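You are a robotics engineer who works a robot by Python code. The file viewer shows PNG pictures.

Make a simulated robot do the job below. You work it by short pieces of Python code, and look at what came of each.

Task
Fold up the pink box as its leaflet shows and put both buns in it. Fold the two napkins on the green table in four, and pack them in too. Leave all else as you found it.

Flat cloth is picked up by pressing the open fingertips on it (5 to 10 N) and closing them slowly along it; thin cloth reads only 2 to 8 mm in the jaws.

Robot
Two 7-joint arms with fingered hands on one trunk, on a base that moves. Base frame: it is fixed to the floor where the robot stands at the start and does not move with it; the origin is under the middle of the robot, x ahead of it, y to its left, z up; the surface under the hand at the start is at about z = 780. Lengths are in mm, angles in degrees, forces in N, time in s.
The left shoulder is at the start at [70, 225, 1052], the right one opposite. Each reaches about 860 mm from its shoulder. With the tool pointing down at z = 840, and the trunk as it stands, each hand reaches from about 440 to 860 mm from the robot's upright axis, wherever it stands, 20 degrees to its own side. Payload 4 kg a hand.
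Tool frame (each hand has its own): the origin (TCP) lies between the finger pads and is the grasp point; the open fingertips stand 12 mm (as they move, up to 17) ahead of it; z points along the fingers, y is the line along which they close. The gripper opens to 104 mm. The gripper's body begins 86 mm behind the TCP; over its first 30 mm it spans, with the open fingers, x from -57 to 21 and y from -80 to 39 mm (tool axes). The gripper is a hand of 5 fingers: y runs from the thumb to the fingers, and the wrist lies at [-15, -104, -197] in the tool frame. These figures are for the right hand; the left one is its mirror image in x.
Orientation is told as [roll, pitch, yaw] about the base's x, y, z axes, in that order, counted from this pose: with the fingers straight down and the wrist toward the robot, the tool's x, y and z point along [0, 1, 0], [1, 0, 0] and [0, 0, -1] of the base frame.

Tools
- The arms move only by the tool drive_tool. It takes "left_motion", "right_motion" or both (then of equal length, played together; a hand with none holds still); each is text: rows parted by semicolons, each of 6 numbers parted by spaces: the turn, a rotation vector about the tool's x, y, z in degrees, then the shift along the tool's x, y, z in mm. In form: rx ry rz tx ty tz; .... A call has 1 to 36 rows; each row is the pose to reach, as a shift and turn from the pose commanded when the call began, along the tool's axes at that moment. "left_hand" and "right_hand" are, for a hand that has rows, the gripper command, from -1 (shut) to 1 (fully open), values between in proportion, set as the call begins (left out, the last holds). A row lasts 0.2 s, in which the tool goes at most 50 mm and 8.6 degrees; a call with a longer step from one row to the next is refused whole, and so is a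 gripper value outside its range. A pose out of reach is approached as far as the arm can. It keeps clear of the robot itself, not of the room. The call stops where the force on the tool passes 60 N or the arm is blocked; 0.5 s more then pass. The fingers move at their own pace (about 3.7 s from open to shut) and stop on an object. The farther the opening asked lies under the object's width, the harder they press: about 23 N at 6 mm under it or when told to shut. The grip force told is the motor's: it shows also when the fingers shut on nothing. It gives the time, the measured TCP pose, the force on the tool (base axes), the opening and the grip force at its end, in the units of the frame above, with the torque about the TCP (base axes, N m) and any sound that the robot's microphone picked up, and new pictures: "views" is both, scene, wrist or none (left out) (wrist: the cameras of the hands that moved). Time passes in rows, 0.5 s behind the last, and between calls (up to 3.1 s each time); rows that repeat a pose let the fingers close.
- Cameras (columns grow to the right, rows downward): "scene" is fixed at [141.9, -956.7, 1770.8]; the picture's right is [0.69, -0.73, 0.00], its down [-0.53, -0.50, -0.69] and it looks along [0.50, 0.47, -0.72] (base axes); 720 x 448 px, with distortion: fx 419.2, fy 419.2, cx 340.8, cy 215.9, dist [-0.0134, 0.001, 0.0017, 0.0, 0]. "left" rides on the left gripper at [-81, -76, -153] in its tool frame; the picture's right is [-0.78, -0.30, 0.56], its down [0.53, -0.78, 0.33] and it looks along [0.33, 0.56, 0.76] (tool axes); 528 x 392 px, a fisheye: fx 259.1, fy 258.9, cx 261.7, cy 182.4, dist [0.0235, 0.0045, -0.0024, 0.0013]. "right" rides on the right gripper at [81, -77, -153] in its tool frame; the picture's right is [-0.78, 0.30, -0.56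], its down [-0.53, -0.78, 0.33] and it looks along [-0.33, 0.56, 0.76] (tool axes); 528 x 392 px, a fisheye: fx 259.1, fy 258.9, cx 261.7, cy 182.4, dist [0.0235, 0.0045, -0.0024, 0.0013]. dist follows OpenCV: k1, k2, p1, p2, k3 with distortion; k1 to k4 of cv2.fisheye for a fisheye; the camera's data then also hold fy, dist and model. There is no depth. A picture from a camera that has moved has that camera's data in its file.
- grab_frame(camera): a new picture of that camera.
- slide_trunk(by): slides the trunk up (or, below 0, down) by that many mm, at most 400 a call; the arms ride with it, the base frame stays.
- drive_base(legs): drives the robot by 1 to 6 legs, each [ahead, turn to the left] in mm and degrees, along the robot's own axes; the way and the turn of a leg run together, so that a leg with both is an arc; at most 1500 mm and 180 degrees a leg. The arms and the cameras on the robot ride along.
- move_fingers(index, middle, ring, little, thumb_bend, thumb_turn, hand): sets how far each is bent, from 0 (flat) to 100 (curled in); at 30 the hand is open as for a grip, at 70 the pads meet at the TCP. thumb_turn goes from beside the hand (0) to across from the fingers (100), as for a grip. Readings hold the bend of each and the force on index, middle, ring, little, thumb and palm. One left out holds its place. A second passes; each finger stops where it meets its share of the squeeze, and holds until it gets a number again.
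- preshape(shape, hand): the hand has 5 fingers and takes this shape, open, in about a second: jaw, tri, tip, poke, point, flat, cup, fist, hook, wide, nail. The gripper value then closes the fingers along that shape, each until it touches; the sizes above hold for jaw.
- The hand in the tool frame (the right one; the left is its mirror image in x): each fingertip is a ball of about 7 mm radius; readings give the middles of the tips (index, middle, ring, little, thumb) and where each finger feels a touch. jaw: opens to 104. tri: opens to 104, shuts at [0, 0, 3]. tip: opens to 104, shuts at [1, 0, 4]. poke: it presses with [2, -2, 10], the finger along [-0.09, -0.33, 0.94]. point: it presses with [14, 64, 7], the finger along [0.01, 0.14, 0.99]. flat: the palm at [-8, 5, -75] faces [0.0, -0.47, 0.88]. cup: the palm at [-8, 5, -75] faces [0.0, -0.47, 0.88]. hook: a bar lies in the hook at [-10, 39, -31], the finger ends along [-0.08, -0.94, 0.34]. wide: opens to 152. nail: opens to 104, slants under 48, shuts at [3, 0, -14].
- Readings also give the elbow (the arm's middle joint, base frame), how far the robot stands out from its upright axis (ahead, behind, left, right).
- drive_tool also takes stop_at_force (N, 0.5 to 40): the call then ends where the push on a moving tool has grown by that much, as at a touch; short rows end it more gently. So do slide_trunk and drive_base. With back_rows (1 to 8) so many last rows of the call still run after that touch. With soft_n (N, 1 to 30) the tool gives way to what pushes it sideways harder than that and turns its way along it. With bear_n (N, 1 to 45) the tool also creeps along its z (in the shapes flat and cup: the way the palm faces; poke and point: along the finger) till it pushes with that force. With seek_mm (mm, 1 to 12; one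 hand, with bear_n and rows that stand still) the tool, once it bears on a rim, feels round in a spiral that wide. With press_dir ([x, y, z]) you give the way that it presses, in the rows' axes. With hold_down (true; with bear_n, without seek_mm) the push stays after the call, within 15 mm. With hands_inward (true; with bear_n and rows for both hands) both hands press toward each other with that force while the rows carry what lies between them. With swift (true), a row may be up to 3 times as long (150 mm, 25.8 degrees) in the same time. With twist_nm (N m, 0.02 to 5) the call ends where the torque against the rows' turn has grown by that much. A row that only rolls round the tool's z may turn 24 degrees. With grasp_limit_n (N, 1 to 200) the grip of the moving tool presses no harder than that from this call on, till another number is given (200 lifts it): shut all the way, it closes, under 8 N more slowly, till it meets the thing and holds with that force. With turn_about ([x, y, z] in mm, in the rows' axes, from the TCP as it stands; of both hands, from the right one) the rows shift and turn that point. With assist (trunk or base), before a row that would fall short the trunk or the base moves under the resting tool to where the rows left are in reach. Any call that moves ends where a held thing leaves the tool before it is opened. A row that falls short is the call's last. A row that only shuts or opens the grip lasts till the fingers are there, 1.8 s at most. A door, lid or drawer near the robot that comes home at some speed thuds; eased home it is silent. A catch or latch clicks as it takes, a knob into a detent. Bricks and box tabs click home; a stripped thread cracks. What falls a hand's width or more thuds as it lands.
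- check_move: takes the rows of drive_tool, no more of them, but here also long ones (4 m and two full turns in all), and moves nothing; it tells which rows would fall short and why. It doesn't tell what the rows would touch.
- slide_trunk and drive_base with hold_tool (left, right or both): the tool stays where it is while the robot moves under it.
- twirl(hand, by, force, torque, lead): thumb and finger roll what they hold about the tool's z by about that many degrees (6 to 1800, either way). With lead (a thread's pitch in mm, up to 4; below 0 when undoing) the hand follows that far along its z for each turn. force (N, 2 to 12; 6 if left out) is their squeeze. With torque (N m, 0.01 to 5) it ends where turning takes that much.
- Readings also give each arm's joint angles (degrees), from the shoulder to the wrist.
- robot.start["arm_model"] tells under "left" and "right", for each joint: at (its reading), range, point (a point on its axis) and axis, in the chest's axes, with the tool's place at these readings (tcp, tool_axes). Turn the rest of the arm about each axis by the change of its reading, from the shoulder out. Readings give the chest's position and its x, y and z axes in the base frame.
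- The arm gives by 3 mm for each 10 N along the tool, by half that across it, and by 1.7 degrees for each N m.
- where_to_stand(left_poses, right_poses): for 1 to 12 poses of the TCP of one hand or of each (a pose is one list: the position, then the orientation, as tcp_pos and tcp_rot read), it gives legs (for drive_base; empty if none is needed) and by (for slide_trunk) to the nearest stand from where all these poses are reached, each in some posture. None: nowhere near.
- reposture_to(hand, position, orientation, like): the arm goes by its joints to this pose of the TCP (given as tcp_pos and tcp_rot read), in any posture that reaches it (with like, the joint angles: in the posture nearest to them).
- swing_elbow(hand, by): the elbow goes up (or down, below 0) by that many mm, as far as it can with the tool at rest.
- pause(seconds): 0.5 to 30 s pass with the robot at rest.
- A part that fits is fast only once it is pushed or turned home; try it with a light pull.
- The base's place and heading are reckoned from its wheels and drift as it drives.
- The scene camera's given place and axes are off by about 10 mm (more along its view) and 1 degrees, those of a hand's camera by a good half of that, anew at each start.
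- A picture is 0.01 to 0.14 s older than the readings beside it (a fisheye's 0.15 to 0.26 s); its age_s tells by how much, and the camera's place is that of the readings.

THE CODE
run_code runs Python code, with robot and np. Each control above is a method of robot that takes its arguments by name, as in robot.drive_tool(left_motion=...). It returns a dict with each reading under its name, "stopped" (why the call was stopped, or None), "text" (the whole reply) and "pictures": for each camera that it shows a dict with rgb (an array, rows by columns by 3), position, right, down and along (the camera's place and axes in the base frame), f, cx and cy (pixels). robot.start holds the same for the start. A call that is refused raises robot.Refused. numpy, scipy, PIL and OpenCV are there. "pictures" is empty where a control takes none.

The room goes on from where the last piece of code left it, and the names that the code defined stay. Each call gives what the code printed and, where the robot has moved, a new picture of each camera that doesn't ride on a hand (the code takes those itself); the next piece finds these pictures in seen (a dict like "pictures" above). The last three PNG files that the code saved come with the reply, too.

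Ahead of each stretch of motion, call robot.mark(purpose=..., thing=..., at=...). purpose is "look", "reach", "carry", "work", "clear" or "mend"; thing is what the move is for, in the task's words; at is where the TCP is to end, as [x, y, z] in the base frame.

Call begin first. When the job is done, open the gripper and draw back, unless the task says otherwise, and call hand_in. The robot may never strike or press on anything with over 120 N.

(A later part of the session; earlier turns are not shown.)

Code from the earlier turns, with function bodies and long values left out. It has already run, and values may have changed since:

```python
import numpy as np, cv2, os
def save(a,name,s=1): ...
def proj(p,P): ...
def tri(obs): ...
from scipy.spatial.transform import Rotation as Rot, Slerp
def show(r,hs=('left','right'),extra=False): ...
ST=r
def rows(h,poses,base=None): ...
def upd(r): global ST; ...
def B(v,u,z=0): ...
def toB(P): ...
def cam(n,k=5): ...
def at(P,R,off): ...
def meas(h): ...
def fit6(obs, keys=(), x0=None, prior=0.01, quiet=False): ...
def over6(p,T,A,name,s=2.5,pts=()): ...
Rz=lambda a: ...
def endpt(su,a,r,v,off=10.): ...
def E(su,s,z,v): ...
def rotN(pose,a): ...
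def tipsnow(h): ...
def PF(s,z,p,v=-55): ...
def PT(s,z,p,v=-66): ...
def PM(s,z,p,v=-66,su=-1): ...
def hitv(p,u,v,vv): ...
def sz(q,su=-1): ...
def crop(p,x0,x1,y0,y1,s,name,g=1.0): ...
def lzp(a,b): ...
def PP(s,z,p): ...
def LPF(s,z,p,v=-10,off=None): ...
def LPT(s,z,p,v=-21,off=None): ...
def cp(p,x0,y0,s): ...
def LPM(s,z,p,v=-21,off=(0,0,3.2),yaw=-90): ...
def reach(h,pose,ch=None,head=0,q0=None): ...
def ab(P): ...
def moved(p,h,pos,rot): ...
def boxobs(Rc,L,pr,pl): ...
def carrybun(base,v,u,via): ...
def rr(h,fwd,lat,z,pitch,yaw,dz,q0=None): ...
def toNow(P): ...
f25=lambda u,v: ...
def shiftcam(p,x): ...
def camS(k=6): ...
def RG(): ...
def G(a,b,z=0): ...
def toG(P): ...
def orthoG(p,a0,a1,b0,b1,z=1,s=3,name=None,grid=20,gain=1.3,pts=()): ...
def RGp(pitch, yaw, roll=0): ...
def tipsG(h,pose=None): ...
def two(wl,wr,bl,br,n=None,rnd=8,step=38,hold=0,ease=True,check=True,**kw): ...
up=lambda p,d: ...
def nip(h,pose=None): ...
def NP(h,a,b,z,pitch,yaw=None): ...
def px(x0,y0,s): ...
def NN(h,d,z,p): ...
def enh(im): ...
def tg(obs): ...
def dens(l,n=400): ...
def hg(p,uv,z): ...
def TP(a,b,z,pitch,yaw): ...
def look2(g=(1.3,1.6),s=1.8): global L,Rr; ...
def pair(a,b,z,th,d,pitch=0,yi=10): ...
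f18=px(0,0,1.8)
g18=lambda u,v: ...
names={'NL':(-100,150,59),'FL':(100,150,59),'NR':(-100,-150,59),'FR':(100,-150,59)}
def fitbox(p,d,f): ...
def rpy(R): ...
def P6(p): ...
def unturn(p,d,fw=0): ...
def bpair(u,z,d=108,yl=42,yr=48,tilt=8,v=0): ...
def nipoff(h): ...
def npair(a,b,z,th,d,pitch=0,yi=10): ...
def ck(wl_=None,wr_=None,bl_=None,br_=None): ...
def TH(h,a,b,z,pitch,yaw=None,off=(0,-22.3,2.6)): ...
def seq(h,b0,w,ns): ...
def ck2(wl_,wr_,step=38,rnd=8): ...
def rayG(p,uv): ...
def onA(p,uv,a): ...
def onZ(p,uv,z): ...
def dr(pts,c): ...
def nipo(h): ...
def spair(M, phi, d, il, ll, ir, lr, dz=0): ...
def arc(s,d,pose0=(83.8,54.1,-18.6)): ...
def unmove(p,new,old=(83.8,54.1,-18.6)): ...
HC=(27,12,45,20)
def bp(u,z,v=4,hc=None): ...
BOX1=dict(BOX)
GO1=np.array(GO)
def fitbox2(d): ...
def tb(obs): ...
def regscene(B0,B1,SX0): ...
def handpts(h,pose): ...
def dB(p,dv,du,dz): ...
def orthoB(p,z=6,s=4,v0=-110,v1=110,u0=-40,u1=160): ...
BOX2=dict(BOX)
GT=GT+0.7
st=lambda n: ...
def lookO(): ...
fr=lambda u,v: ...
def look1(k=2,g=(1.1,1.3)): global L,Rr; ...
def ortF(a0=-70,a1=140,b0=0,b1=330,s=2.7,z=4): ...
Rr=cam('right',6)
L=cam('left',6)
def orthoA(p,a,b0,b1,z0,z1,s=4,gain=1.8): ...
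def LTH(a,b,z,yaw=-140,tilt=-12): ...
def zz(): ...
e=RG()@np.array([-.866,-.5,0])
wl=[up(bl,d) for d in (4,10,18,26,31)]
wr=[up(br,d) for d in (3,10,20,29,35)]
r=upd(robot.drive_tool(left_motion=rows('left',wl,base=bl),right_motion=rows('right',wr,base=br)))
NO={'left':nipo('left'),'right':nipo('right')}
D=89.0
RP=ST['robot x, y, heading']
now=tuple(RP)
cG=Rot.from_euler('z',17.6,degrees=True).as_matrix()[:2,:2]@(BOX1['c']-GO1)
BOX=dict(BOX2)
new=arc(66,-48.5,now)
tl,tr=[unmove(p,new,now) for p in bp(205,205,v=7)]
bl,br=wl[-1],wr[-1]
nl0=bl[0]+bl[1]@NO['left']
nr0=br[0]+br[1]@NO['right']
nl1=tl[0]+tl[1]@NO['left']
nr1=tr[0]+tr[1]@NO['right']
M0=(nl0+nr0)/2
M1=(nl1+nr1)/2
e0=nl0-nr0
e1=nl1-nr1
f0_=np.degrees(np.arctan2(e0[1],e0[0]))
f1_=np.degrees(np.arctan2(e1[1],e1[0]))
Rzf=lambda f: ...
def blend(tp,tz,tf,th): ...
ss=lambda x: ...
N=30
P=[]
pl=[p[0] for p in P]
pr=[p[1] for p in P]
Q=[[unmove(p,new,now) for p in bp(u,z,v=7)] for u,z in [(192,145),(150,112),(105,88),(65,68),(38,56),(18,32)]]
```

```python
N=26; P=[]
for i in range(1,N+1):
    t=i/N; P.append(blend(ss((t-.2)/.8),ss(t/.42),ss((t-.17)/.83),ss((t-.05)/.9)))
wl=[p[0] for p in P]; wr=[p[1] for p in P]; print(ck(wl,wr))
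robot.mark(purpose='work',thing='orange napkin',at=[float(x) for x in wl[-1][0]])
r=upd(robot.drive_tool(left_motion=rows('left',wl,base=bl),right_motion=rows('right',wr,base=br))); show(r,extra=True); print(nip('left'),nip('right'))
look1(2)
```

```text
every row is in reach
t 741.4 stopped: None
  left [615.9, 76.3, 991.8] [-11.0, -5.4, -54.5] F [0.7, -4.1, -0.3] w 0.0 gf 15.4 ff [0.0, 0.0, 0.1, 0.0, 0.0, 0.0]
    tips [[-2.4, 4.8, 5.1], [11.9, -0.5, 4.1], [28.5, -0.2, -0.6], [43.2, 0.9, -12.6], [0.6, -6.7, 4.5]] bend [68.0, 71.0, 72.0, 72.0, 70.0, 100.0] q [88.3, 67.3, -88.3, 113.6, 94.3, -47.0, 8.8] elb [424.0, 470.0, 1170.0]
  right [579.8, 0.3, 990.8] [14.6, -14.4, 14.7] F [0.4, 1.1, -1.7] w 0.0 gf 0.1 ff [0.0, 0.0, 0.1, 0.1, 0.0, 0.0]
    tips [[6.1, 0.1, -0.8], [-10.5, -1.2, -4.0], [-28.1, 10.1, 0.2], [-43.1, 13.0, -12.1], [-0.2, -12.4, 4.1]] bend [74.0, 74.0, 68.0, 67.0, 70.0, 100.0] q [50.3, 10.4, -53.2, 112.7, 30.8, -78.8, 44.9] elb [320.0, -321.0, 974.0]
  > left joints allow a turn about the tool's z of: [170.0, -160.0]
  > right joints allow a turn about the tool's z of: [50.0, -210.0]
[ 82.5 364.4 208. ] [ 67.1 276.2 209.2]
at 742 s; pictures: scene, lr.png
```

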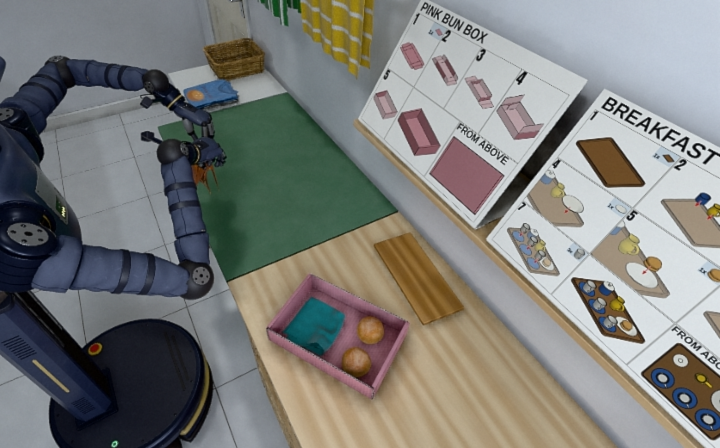

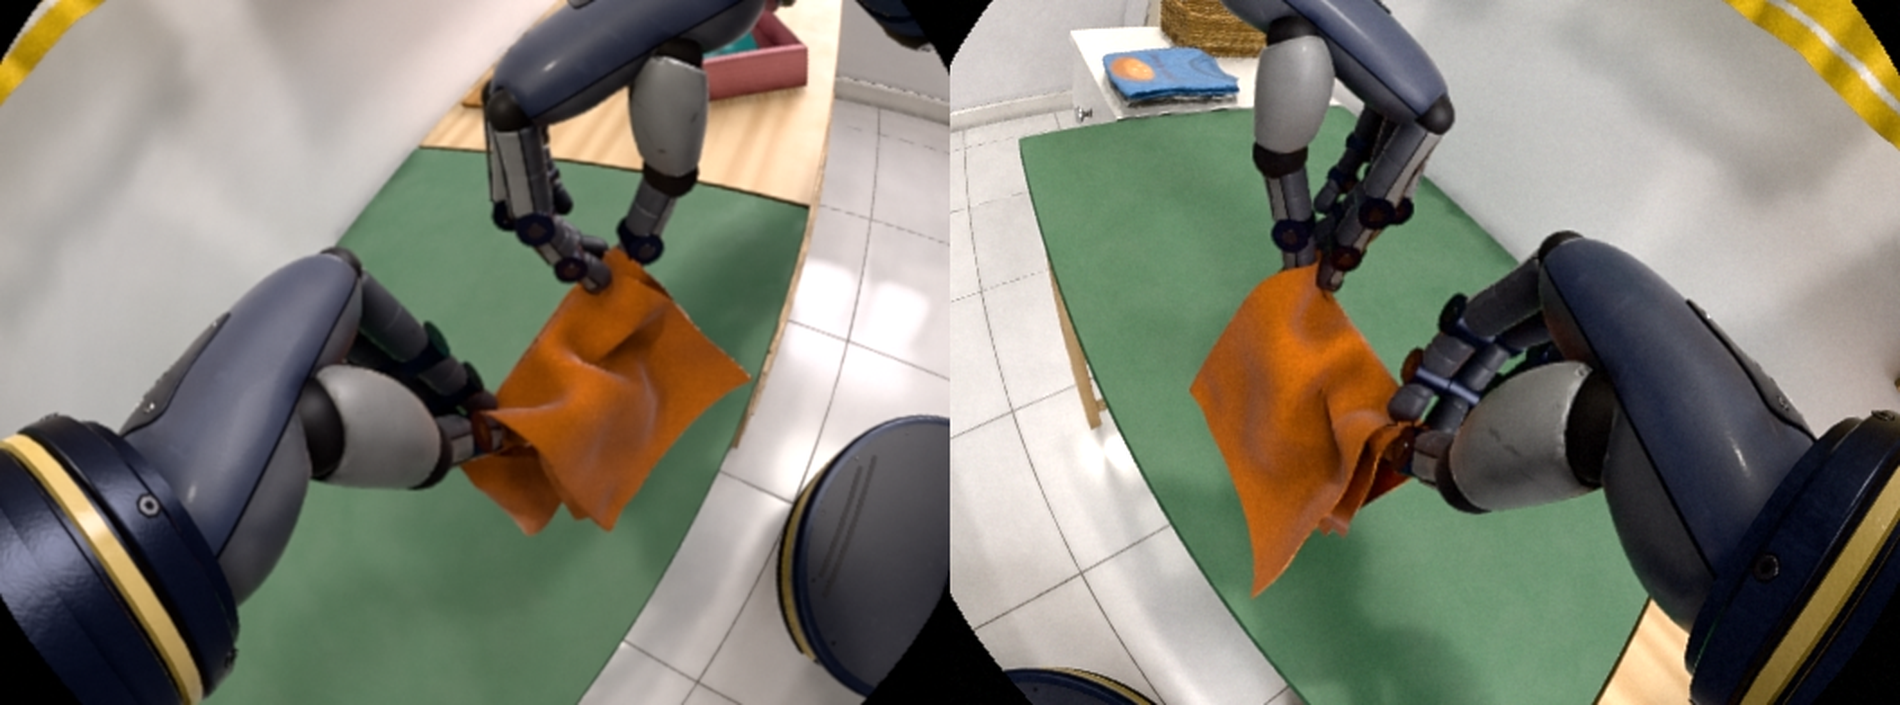

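```python
robot.mark(purpose='carry',thing='orange napkin',at=[float(x) for x in bp(205,205,v=7)[0][0]])
r=upd(robot.drive_base(legs=[[66,-46.5]])); show(r); print(r['robot x, y, heading'])
nB=lambda h:toB(meas(h)[0]+meas(h)[1]@NO[h]).round(1)
print(nB('left'),nB('right'))
look1(3)
print(names)
```

```text
t 744.8 stopped: None
  left [519.5, -387.3, 992.0] [-11.0, -5.4, -103.2] F [-3.7, -2.3, 0.9] w 0.0 gf 15.5 ff [0.0, 0.0, 0.0, 0.0, 0.1, 0.0]
  right [438.0, -410.0, 991.2] [14.2, -14.3, -33.9] F [2.6, 1.6, -3.6] w 0.0 gf 0.1 ff [0.0, 0.0, 0.0, 0.0, 0.0, 0.1]
[123.1, -17.2, -64.4]
[ 50.1 205.9 204.5] [-39.9 205.6 205.9]
{'NL': (-100, 150, 59), 'FL': (100, 150, 59), 'NR': (-100, -150, 59), 'FR': (100, -150, 59)}
at 745 s; pictures: scene, lr.png
```

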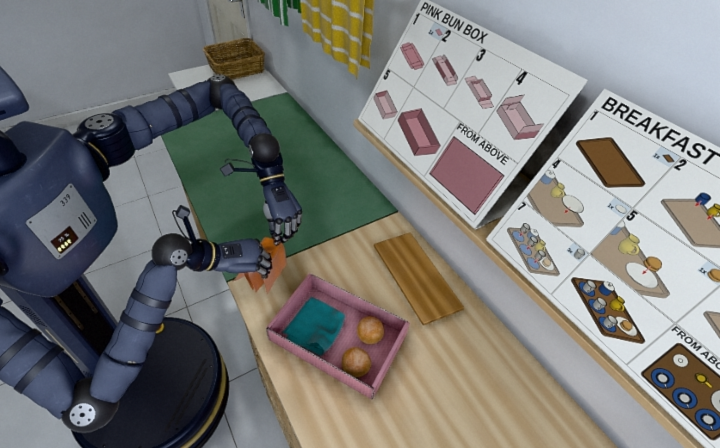

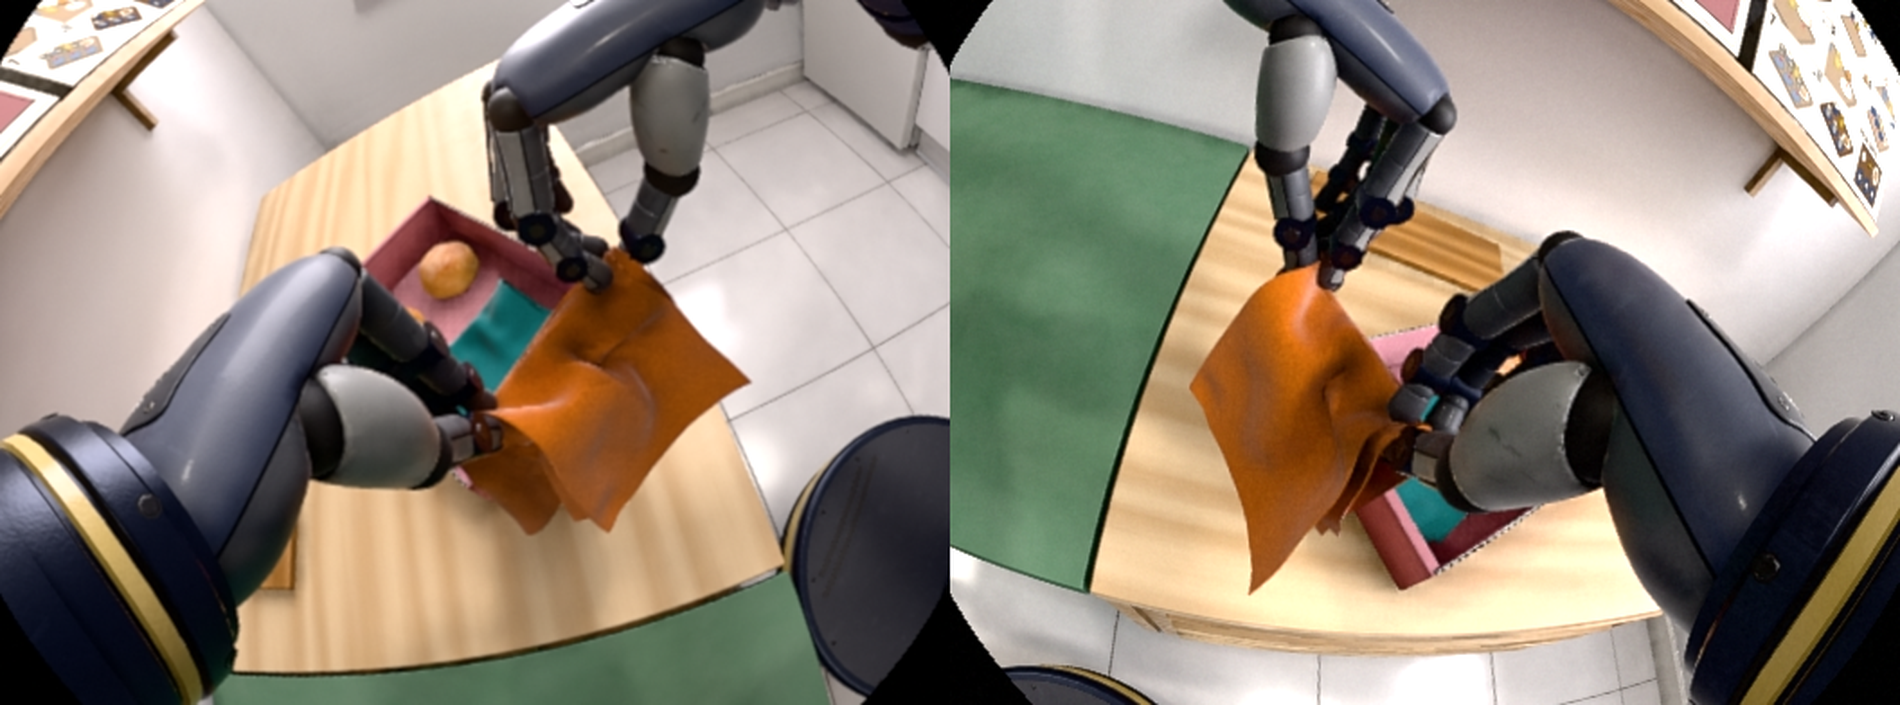

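```python
def ovb(p,g=1.3):
    im=np.clip(cv2.resize(np.asarray(p['rgb'],np.float32),None,fx=1.8,fy=1.8,interpolation=cv2.INTER_CUBIC)*g,0,255).astype(np.uint8).copy()
    cs=[(-100,150),(100,150),(100,-150),(-100,-150),(-100,150)]
    for a,b in zip(cs,cs[1:]):
        Pn=np.array([B(*(np.array(a)+(np.array(b)-a)*t),59) for t in np.linspace(0,1,25)])
        for q in (proj(p,Pn)+.5)*1.8-.5: cv2.circle(im,(int(round(q[0])),int(round(q[1]))),1,(0,255,0),-1)
    return im
Bold=dict(BOX)
fitbox2([(L,'NR',f18(431,196)),(Rr,'NL',g18(1426,578))])
save(np.hstack([ovb(L),ovb(Rr,1.5)]),'a.png',1)
tB=lambda obs:(lambda X,e:(toB(X).round(1),np.round(e,1)))(*tri(obs))
print(tB([(L,*f18(750,380)),(Rr,*g18(1251,595))]),tB([(L,*f18(609,531)),(Rr,*g18(1191,387))]))
print(nB('left'),nB('right'))
```

```text
[ 516.2 -593.1   12.5] {} [-0.6 -0.6 -0.2  0.1]
(array([-65.3, 266.8, 118.6]), array([0.6, 0.6])) (array([ 48. , 256.4, 123.3]), array([0.1, 0.1]))
[ 49.1 201.6 204.5] [-40.9 199.9 205.9]
at 745 s; pictures: a.png
```

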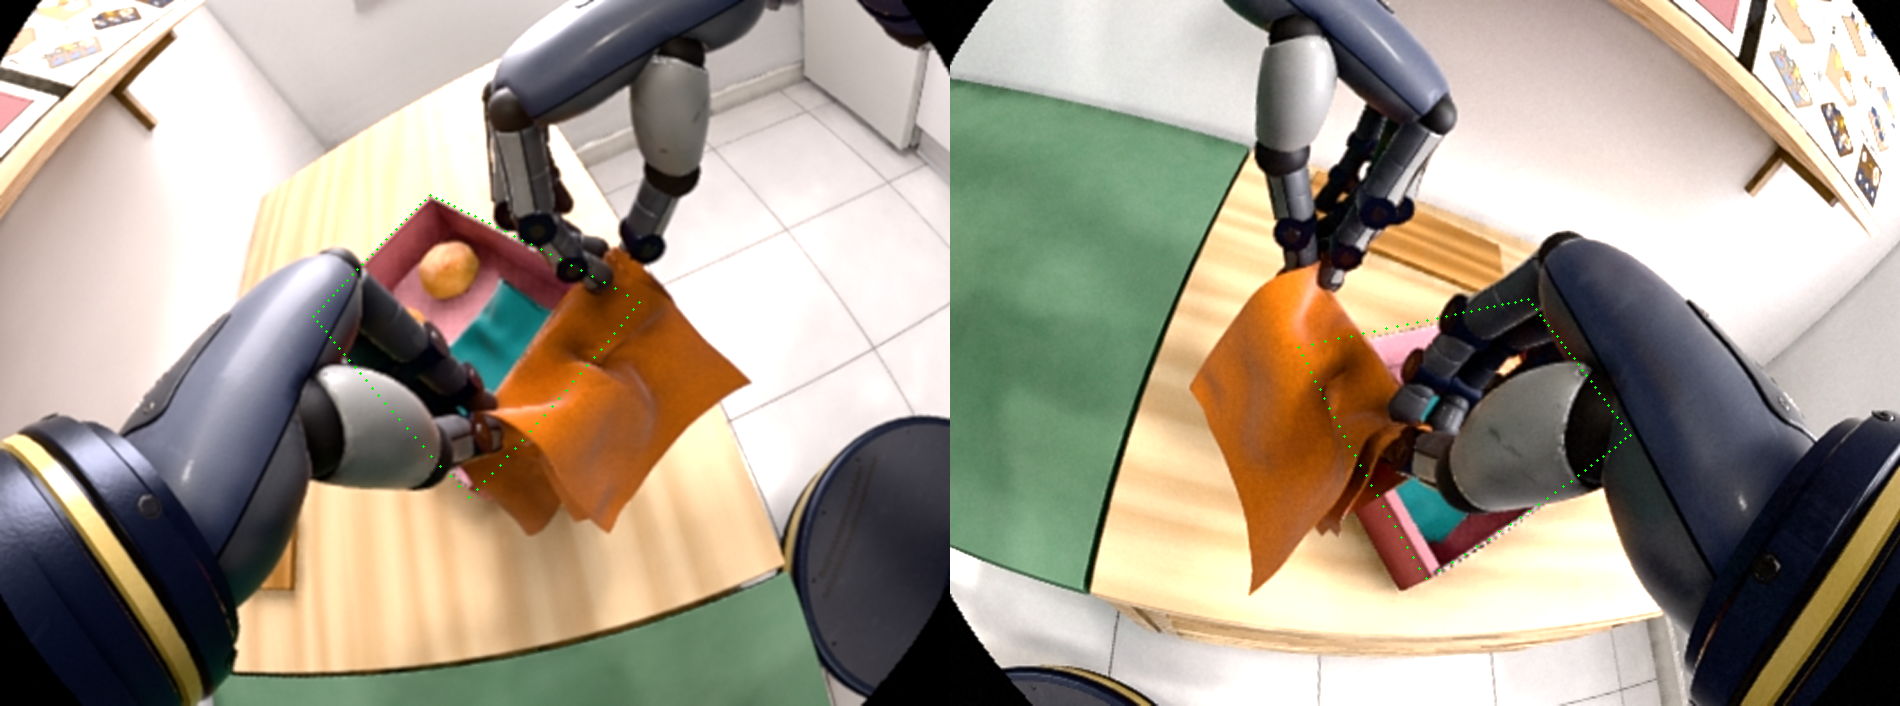

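```python
bl,br=meas('left'),meas('right')
def bq(u,z,v,d): return spair(B(v,u,z),BOX['th']-90,d,*HC)
P=[bq(*x) for x in [(198,150,5,90),(152,114,5,91),(106,90,5,92),(66,72,5,93),(40,58,5,93)]]
wl=[p[0] for p in P]; wr=[p[1] for p in P]
robot.mark(purpose='carry',thing='orange napkin',at=[float(x) for x in wl[-1][0]])
r=two(wl,wr,bl,br,rnd=25,step=18); print(nB('left'),nB('right'))
look1(3,(1.3,1.6))
```

```text
t 749.0 stopped: None
  left [556.5, -544.9, 845.1] [-10.8, -5.6, -103.9] F [-4.5, -2.3, 1.1] w 0.0 gf 14.7 ff [0.0, 0.0, 0.0, 0.0, 0.0, 0.0]
    tips [[-2.4, 4.8, 5.1], [11.9, -0.5, 4.1], [28.5, -0.2, -0.6], [43.2, 0.9, -12.6], [0.6, -6.7, 4.5]] bend [68.0, 71.0, 72.0, 72.0, 70.0, 100.0] q [72.9, 37.7, -87.3, 66.8, 105.2, -38.7, -20.5] elb [639.0, -136.0, 1095.0]
  right [472.4, -565.8, 842.8] [14.4, -14.1, -34.2] F [2.6, 2.3, -0.3] w 0.0 gf 0.0 ff [0.0, 0.0, 0.1, 0.1, 0.1, 0.0]
    tips [[6.1, 0.1, -0.8], [-10.5, -1.2, -4.0], [-28.1, 10.1, 0.2], [-43.1, 13.0, -12.1], [-0.2, -12.4, 4.1]] bend [73.0, 74.0, 68.0, 67.0, 70.0, 100.0] q [49.7, 10.0, -54.6, 72.1, 42.4, -45.0, 19.3] elb [26.0, -424.0, 971.0]
  > left joints allow a turn about the tool's z of: [40.0, -10.0]
  > right joints allow a turn about the tool's z of: [90.0, -70.0]
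[51.1 39.7 57.6] [-41.   40.3  57.5]
at 749 s; pictures: scene, lr.png
```

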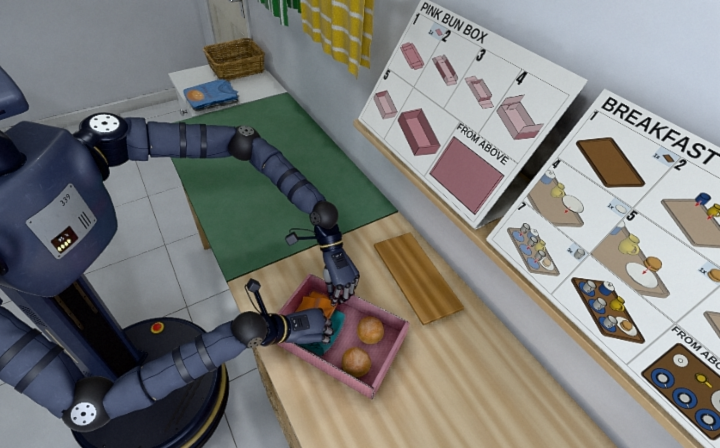

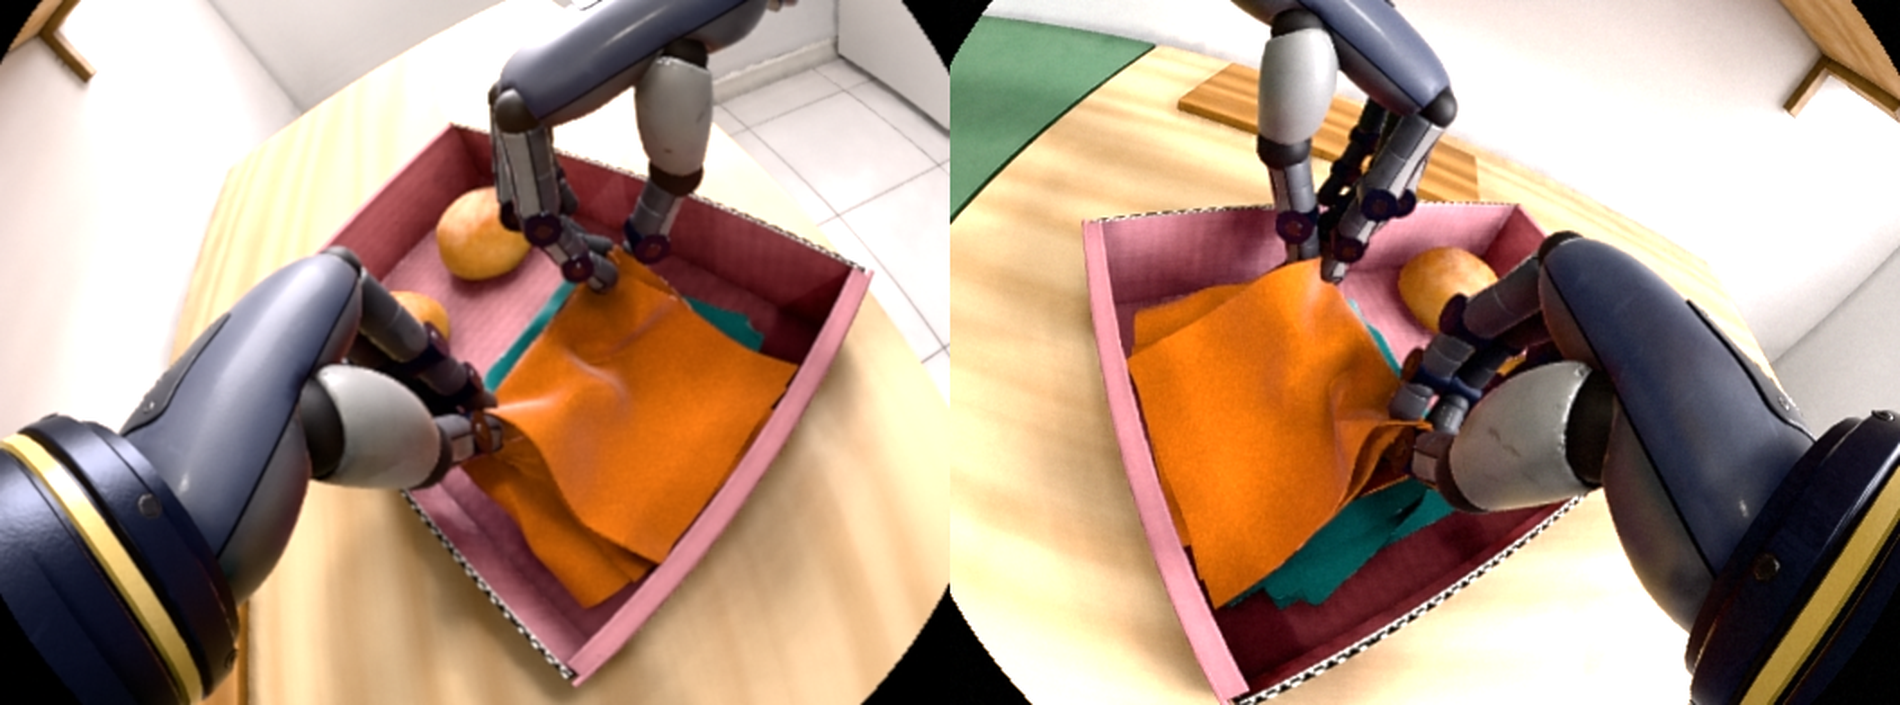

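```python
L=cam('left',4);Rr=cam('right',4)
crop(L,240,480,120,360,4,'a.png',1.6); crop(Rr,70,310,120,360,4,'b.png',2.0)
for a,b in [((587,608),(1136,312)),((661,563),(1128,360)),((798,368),(1217,607))]: print(tB([(L,*f18(*a)),(Rr,*g18(*b))]))
fitbox2([(L,'NR',f18(452,123)),(L,'NL',f18(872,270)),(L,'FL',f18(577,686)),(Rr,'FL',g18(1083,220)),(Rr,'FR',g18(1520,202))])
print(nB('left'),nB('right'))
```

```text
(array([ 83.4, 117.9,   3.2]), array([1.1, 1.1]))
(array([ 46.3, 129.4,  14.7]), array([0.3, 0.3]))
(array([-67.4, 128.1,   4. ]), array([0., 0.]))
[ 514.  -602.4   12.4] {} [-0.7 -4.5  3.  -6.3 -0.   0.5  0.9 -1.5 -0.7 -0.1]
[55.2 48.5 57.6] [-36.9  48.9  57.5]
at 749 s; pictures: a.png, b.png
```

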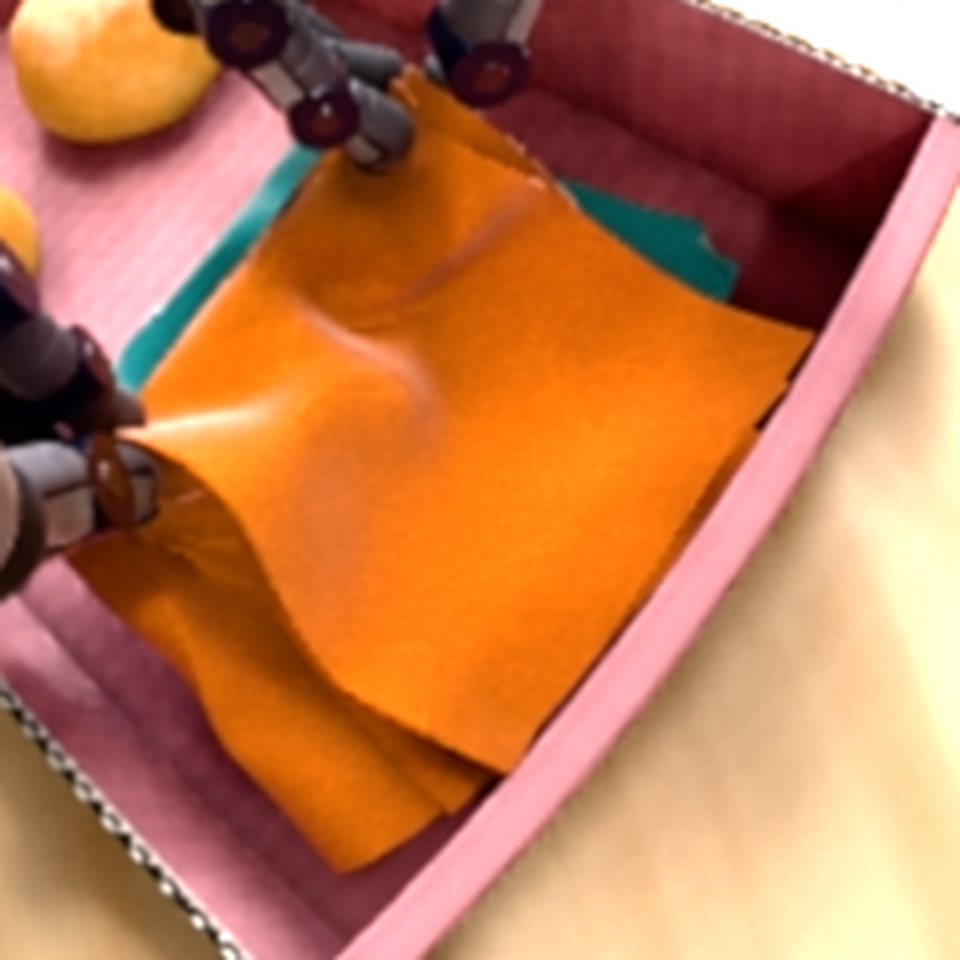

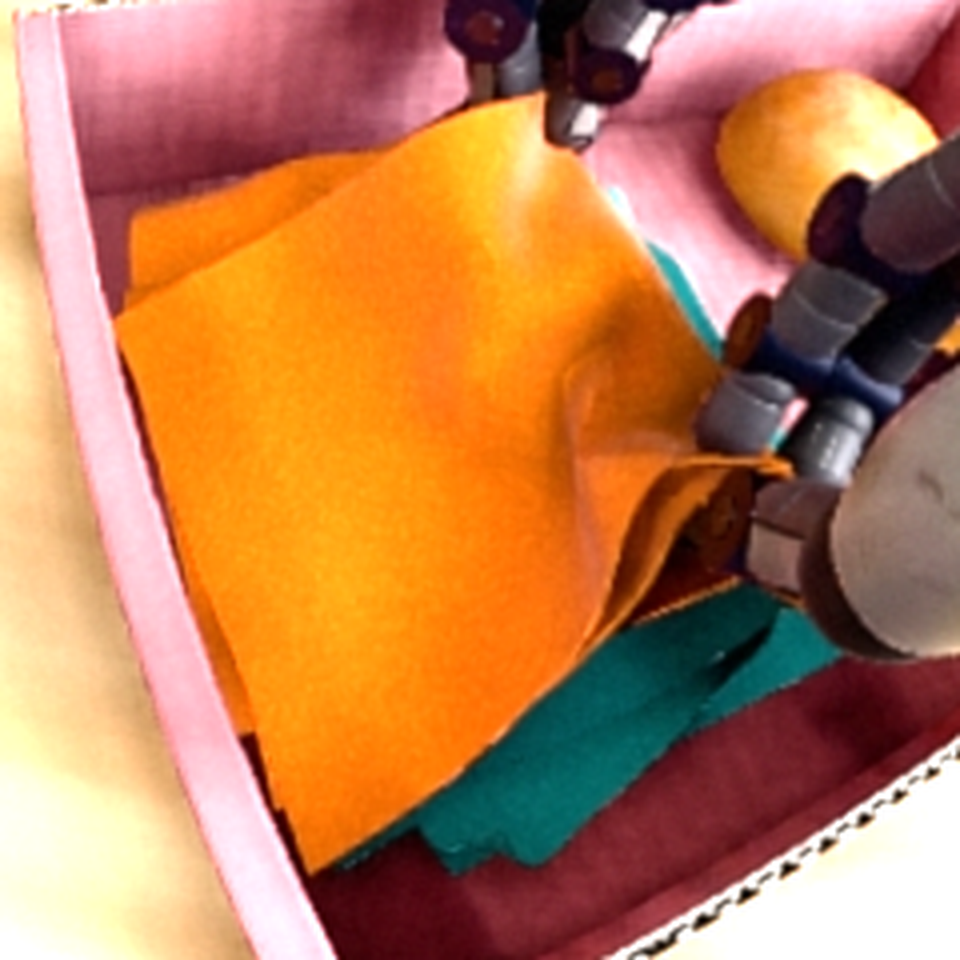

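```python
save(np.hstack([ovb(L),ovb(Rr,1.5)]),'a.png',1)
save(np.clip(np.hstack([orthoB(L,8,3.6,-120,120,-130,170)*1.5,orthoB(Rr,8,3.6,-120,120,-130,170)*1.8]),0,255),'b.png',1)
p=bq(20,36,5,96)
for h,q in zip(('left','right'),p): print(h,{k:v.astype(int).tolist() for k,v in handpts(h,q).items()})
```

```text
left {'tip0': [46, 15, 37], 'tip1': [61, 14, 35], 'tip2': [77, 6, 36], 'tip3': [92, -2, 45], 'tip4': [54, 24, 36], 'dip0': [38, 3, 58], 'pip0': [37, -10, 83], 'dip1': [54, -6, 55], 'pip1': [53, -19, 79], 'dip2': [70, -14, 51], 'pip2': [69, -27, 76], 'dip3': [83, -33, 61], 'pip3': [84, -40, 81], 'thip': [67, 42, 54], 'thmp': [80, 56, 81]}
right {'tip0': [-35, 20, 41], 'tip1': [-48, 9, 40], 'tip2': [-51, -11, 34], 'tip3': [-63, -24, 43], 'tip4': [-46, 24, 32], 'dip0': [-24, 6, 59], 'pip0': [-23, -4, 85], 'dip1': [-36, -8, 54], 'pip1': [-35, -18, 80], 'dip2': [-48, -20, 50], 'pip2': [-47, -30, 76], 'dip3': [-56, -42, 60], 'pip3': [-58, -47, 81], 'thip': [-62, 34, 47], 'thmp': [-82, 45, 71]}
at 749 s; pictures: a.png, b.png
```

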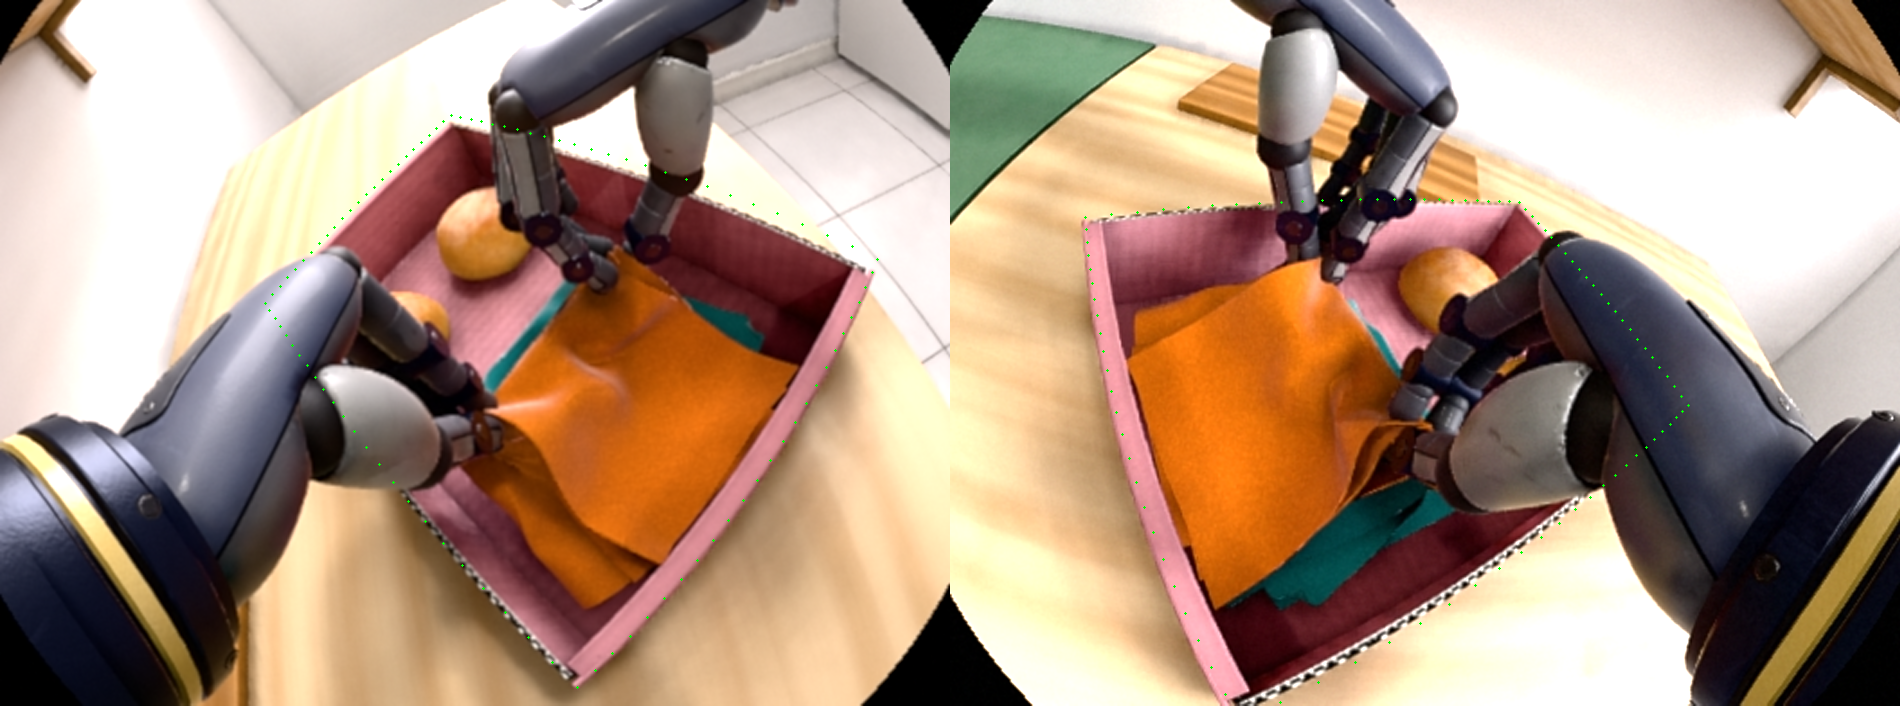

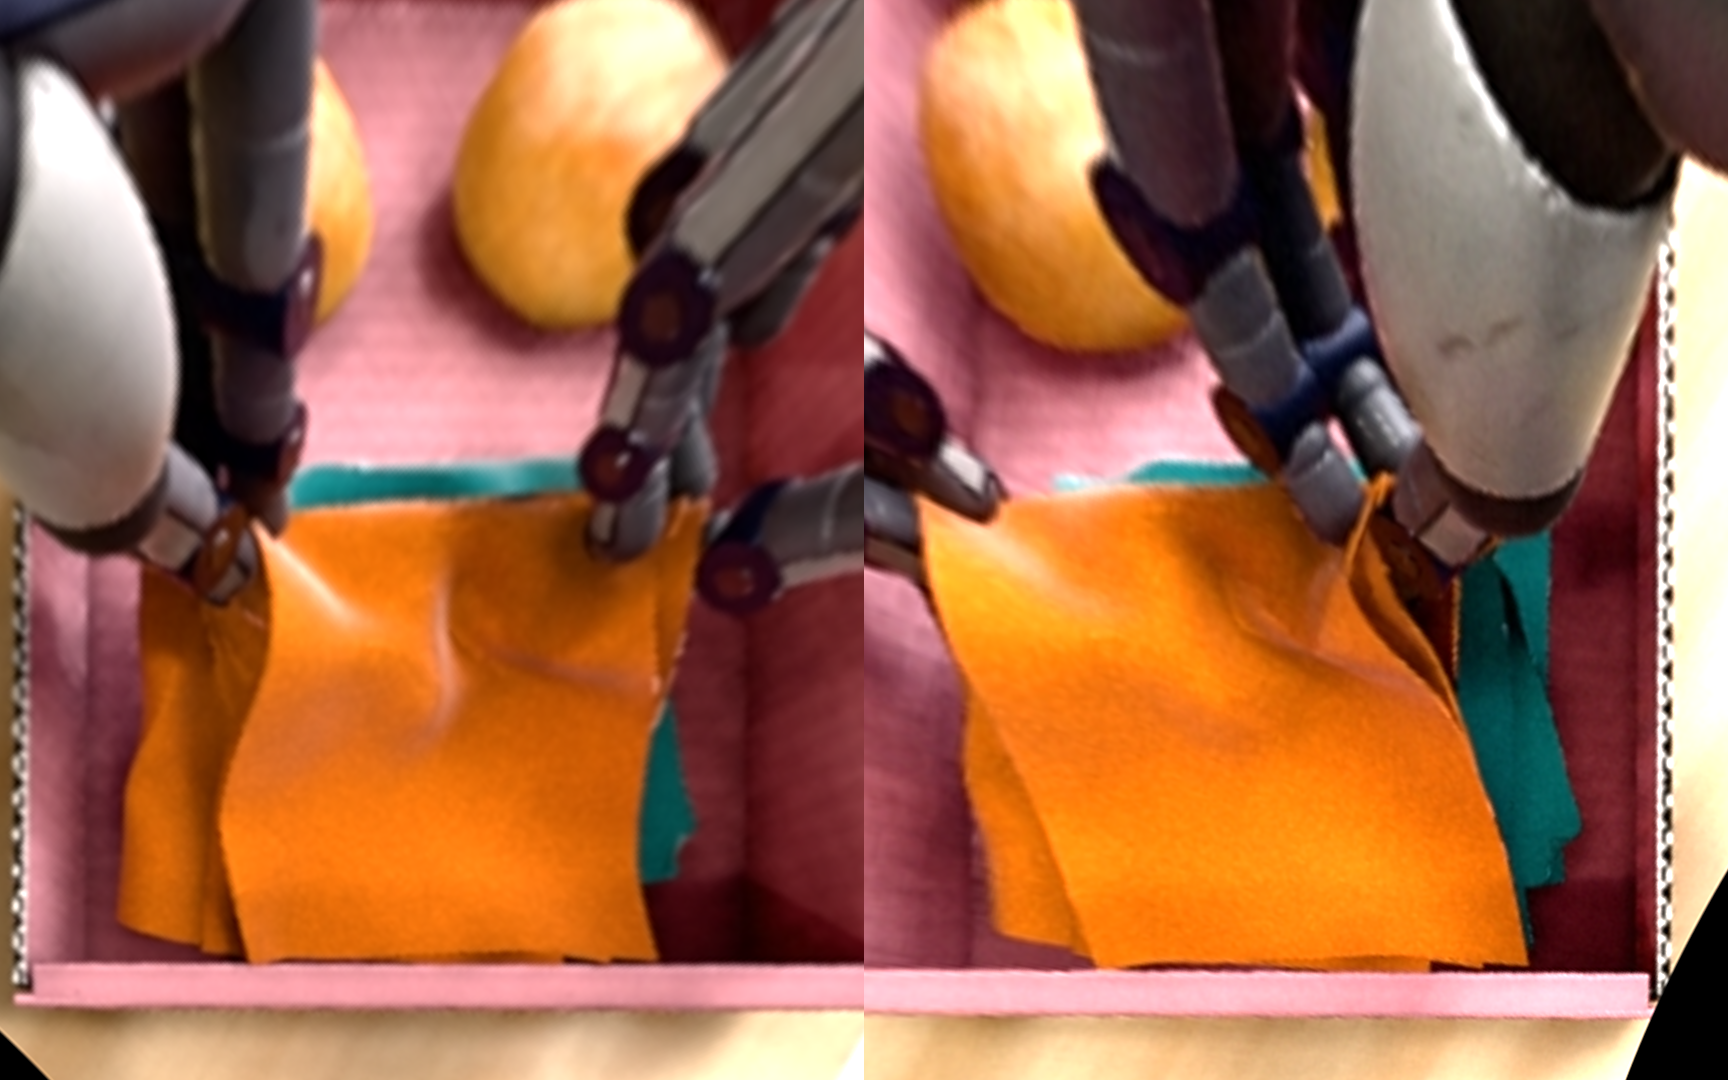

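```python
bl,br=meas('left'),meas('right')
P=[bq(*x) for x in [(32,48,5,94),(15,35,1.5,95)]]
wl=[p[0] for p in P]; wr=[p[1] for p in P]
robot.mark(purpose='carry',thing='orange napkin',at=[float(x) for x in wl[-1][0]])
r=two(wl,wr,bl,br,rnd=8,step=10); print(nB('left'),nB('right'))
look1(3,(1.3,1.6))
save(np.clip(np.hstack([orthoB(L,10,3.6,-120,120,-80,170)*1.5,orthoB(Rr,10,3.6,-120,120,-80,170)*1.8]),0,255),'b.png',1)
```

```text
t 750.5 stopped: None
  left [557.1, -578.8, 822.8] [-10.7, -5.2, -104.5] F [-5.0, -0.7, 2.5] w 0.0 gf 14.8 ff [0.1, 0.1, 0.0, 0.1, 0.1, 0.0]
    tips [[-2.4, 4.8, 5.1], [11.9, -0.5, 4.1], [28.5, -0.2, -0.6], [43.2, 0.9, -12.6], [0.6, -6.7, 4.5]] bend [68.0, 71.0, 72.0, 72.0, 70.0, 100.0] q [70.6, 28.8, -83.8, 52.3, 108.3, -41.4, -29.4] elb [608.0, -173.0, 1077.0]
  right [471.1, -601.1, 820.9] [14.4, -14.1, -34.2] F [2.6, 2.3, -0.2] w 0.0 gf 0.0 ff [0.1, 0.1, 0.0, 0.1, 0.1, 0.0]
    tips [[6.1, 0.1, -0.8], [-10.5, -1.2, -4.0], [-28.1, 10.1, 0.2], [-43.1, 13.0, -12.1], [-0.2, -12.4, 4.1]] bend [73.0, 74.0, 68.0, 67.0, 70.0, 100.0] q [51.6, 8.3, -54.4, 61.1, 50.2, -39.7, 9.4] elb [38.0, -427.0, 980.0]
  > left joints allow a turn about the tool's z of: [20.0, -10.0]
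  > right joints allow a turn about the tool's z of: [90.0, -50.0]
[48.6 15.3 35.3] [-45.8  14.7  35.6]
at 751 s; pictures: scene, lr.png, b.png
```

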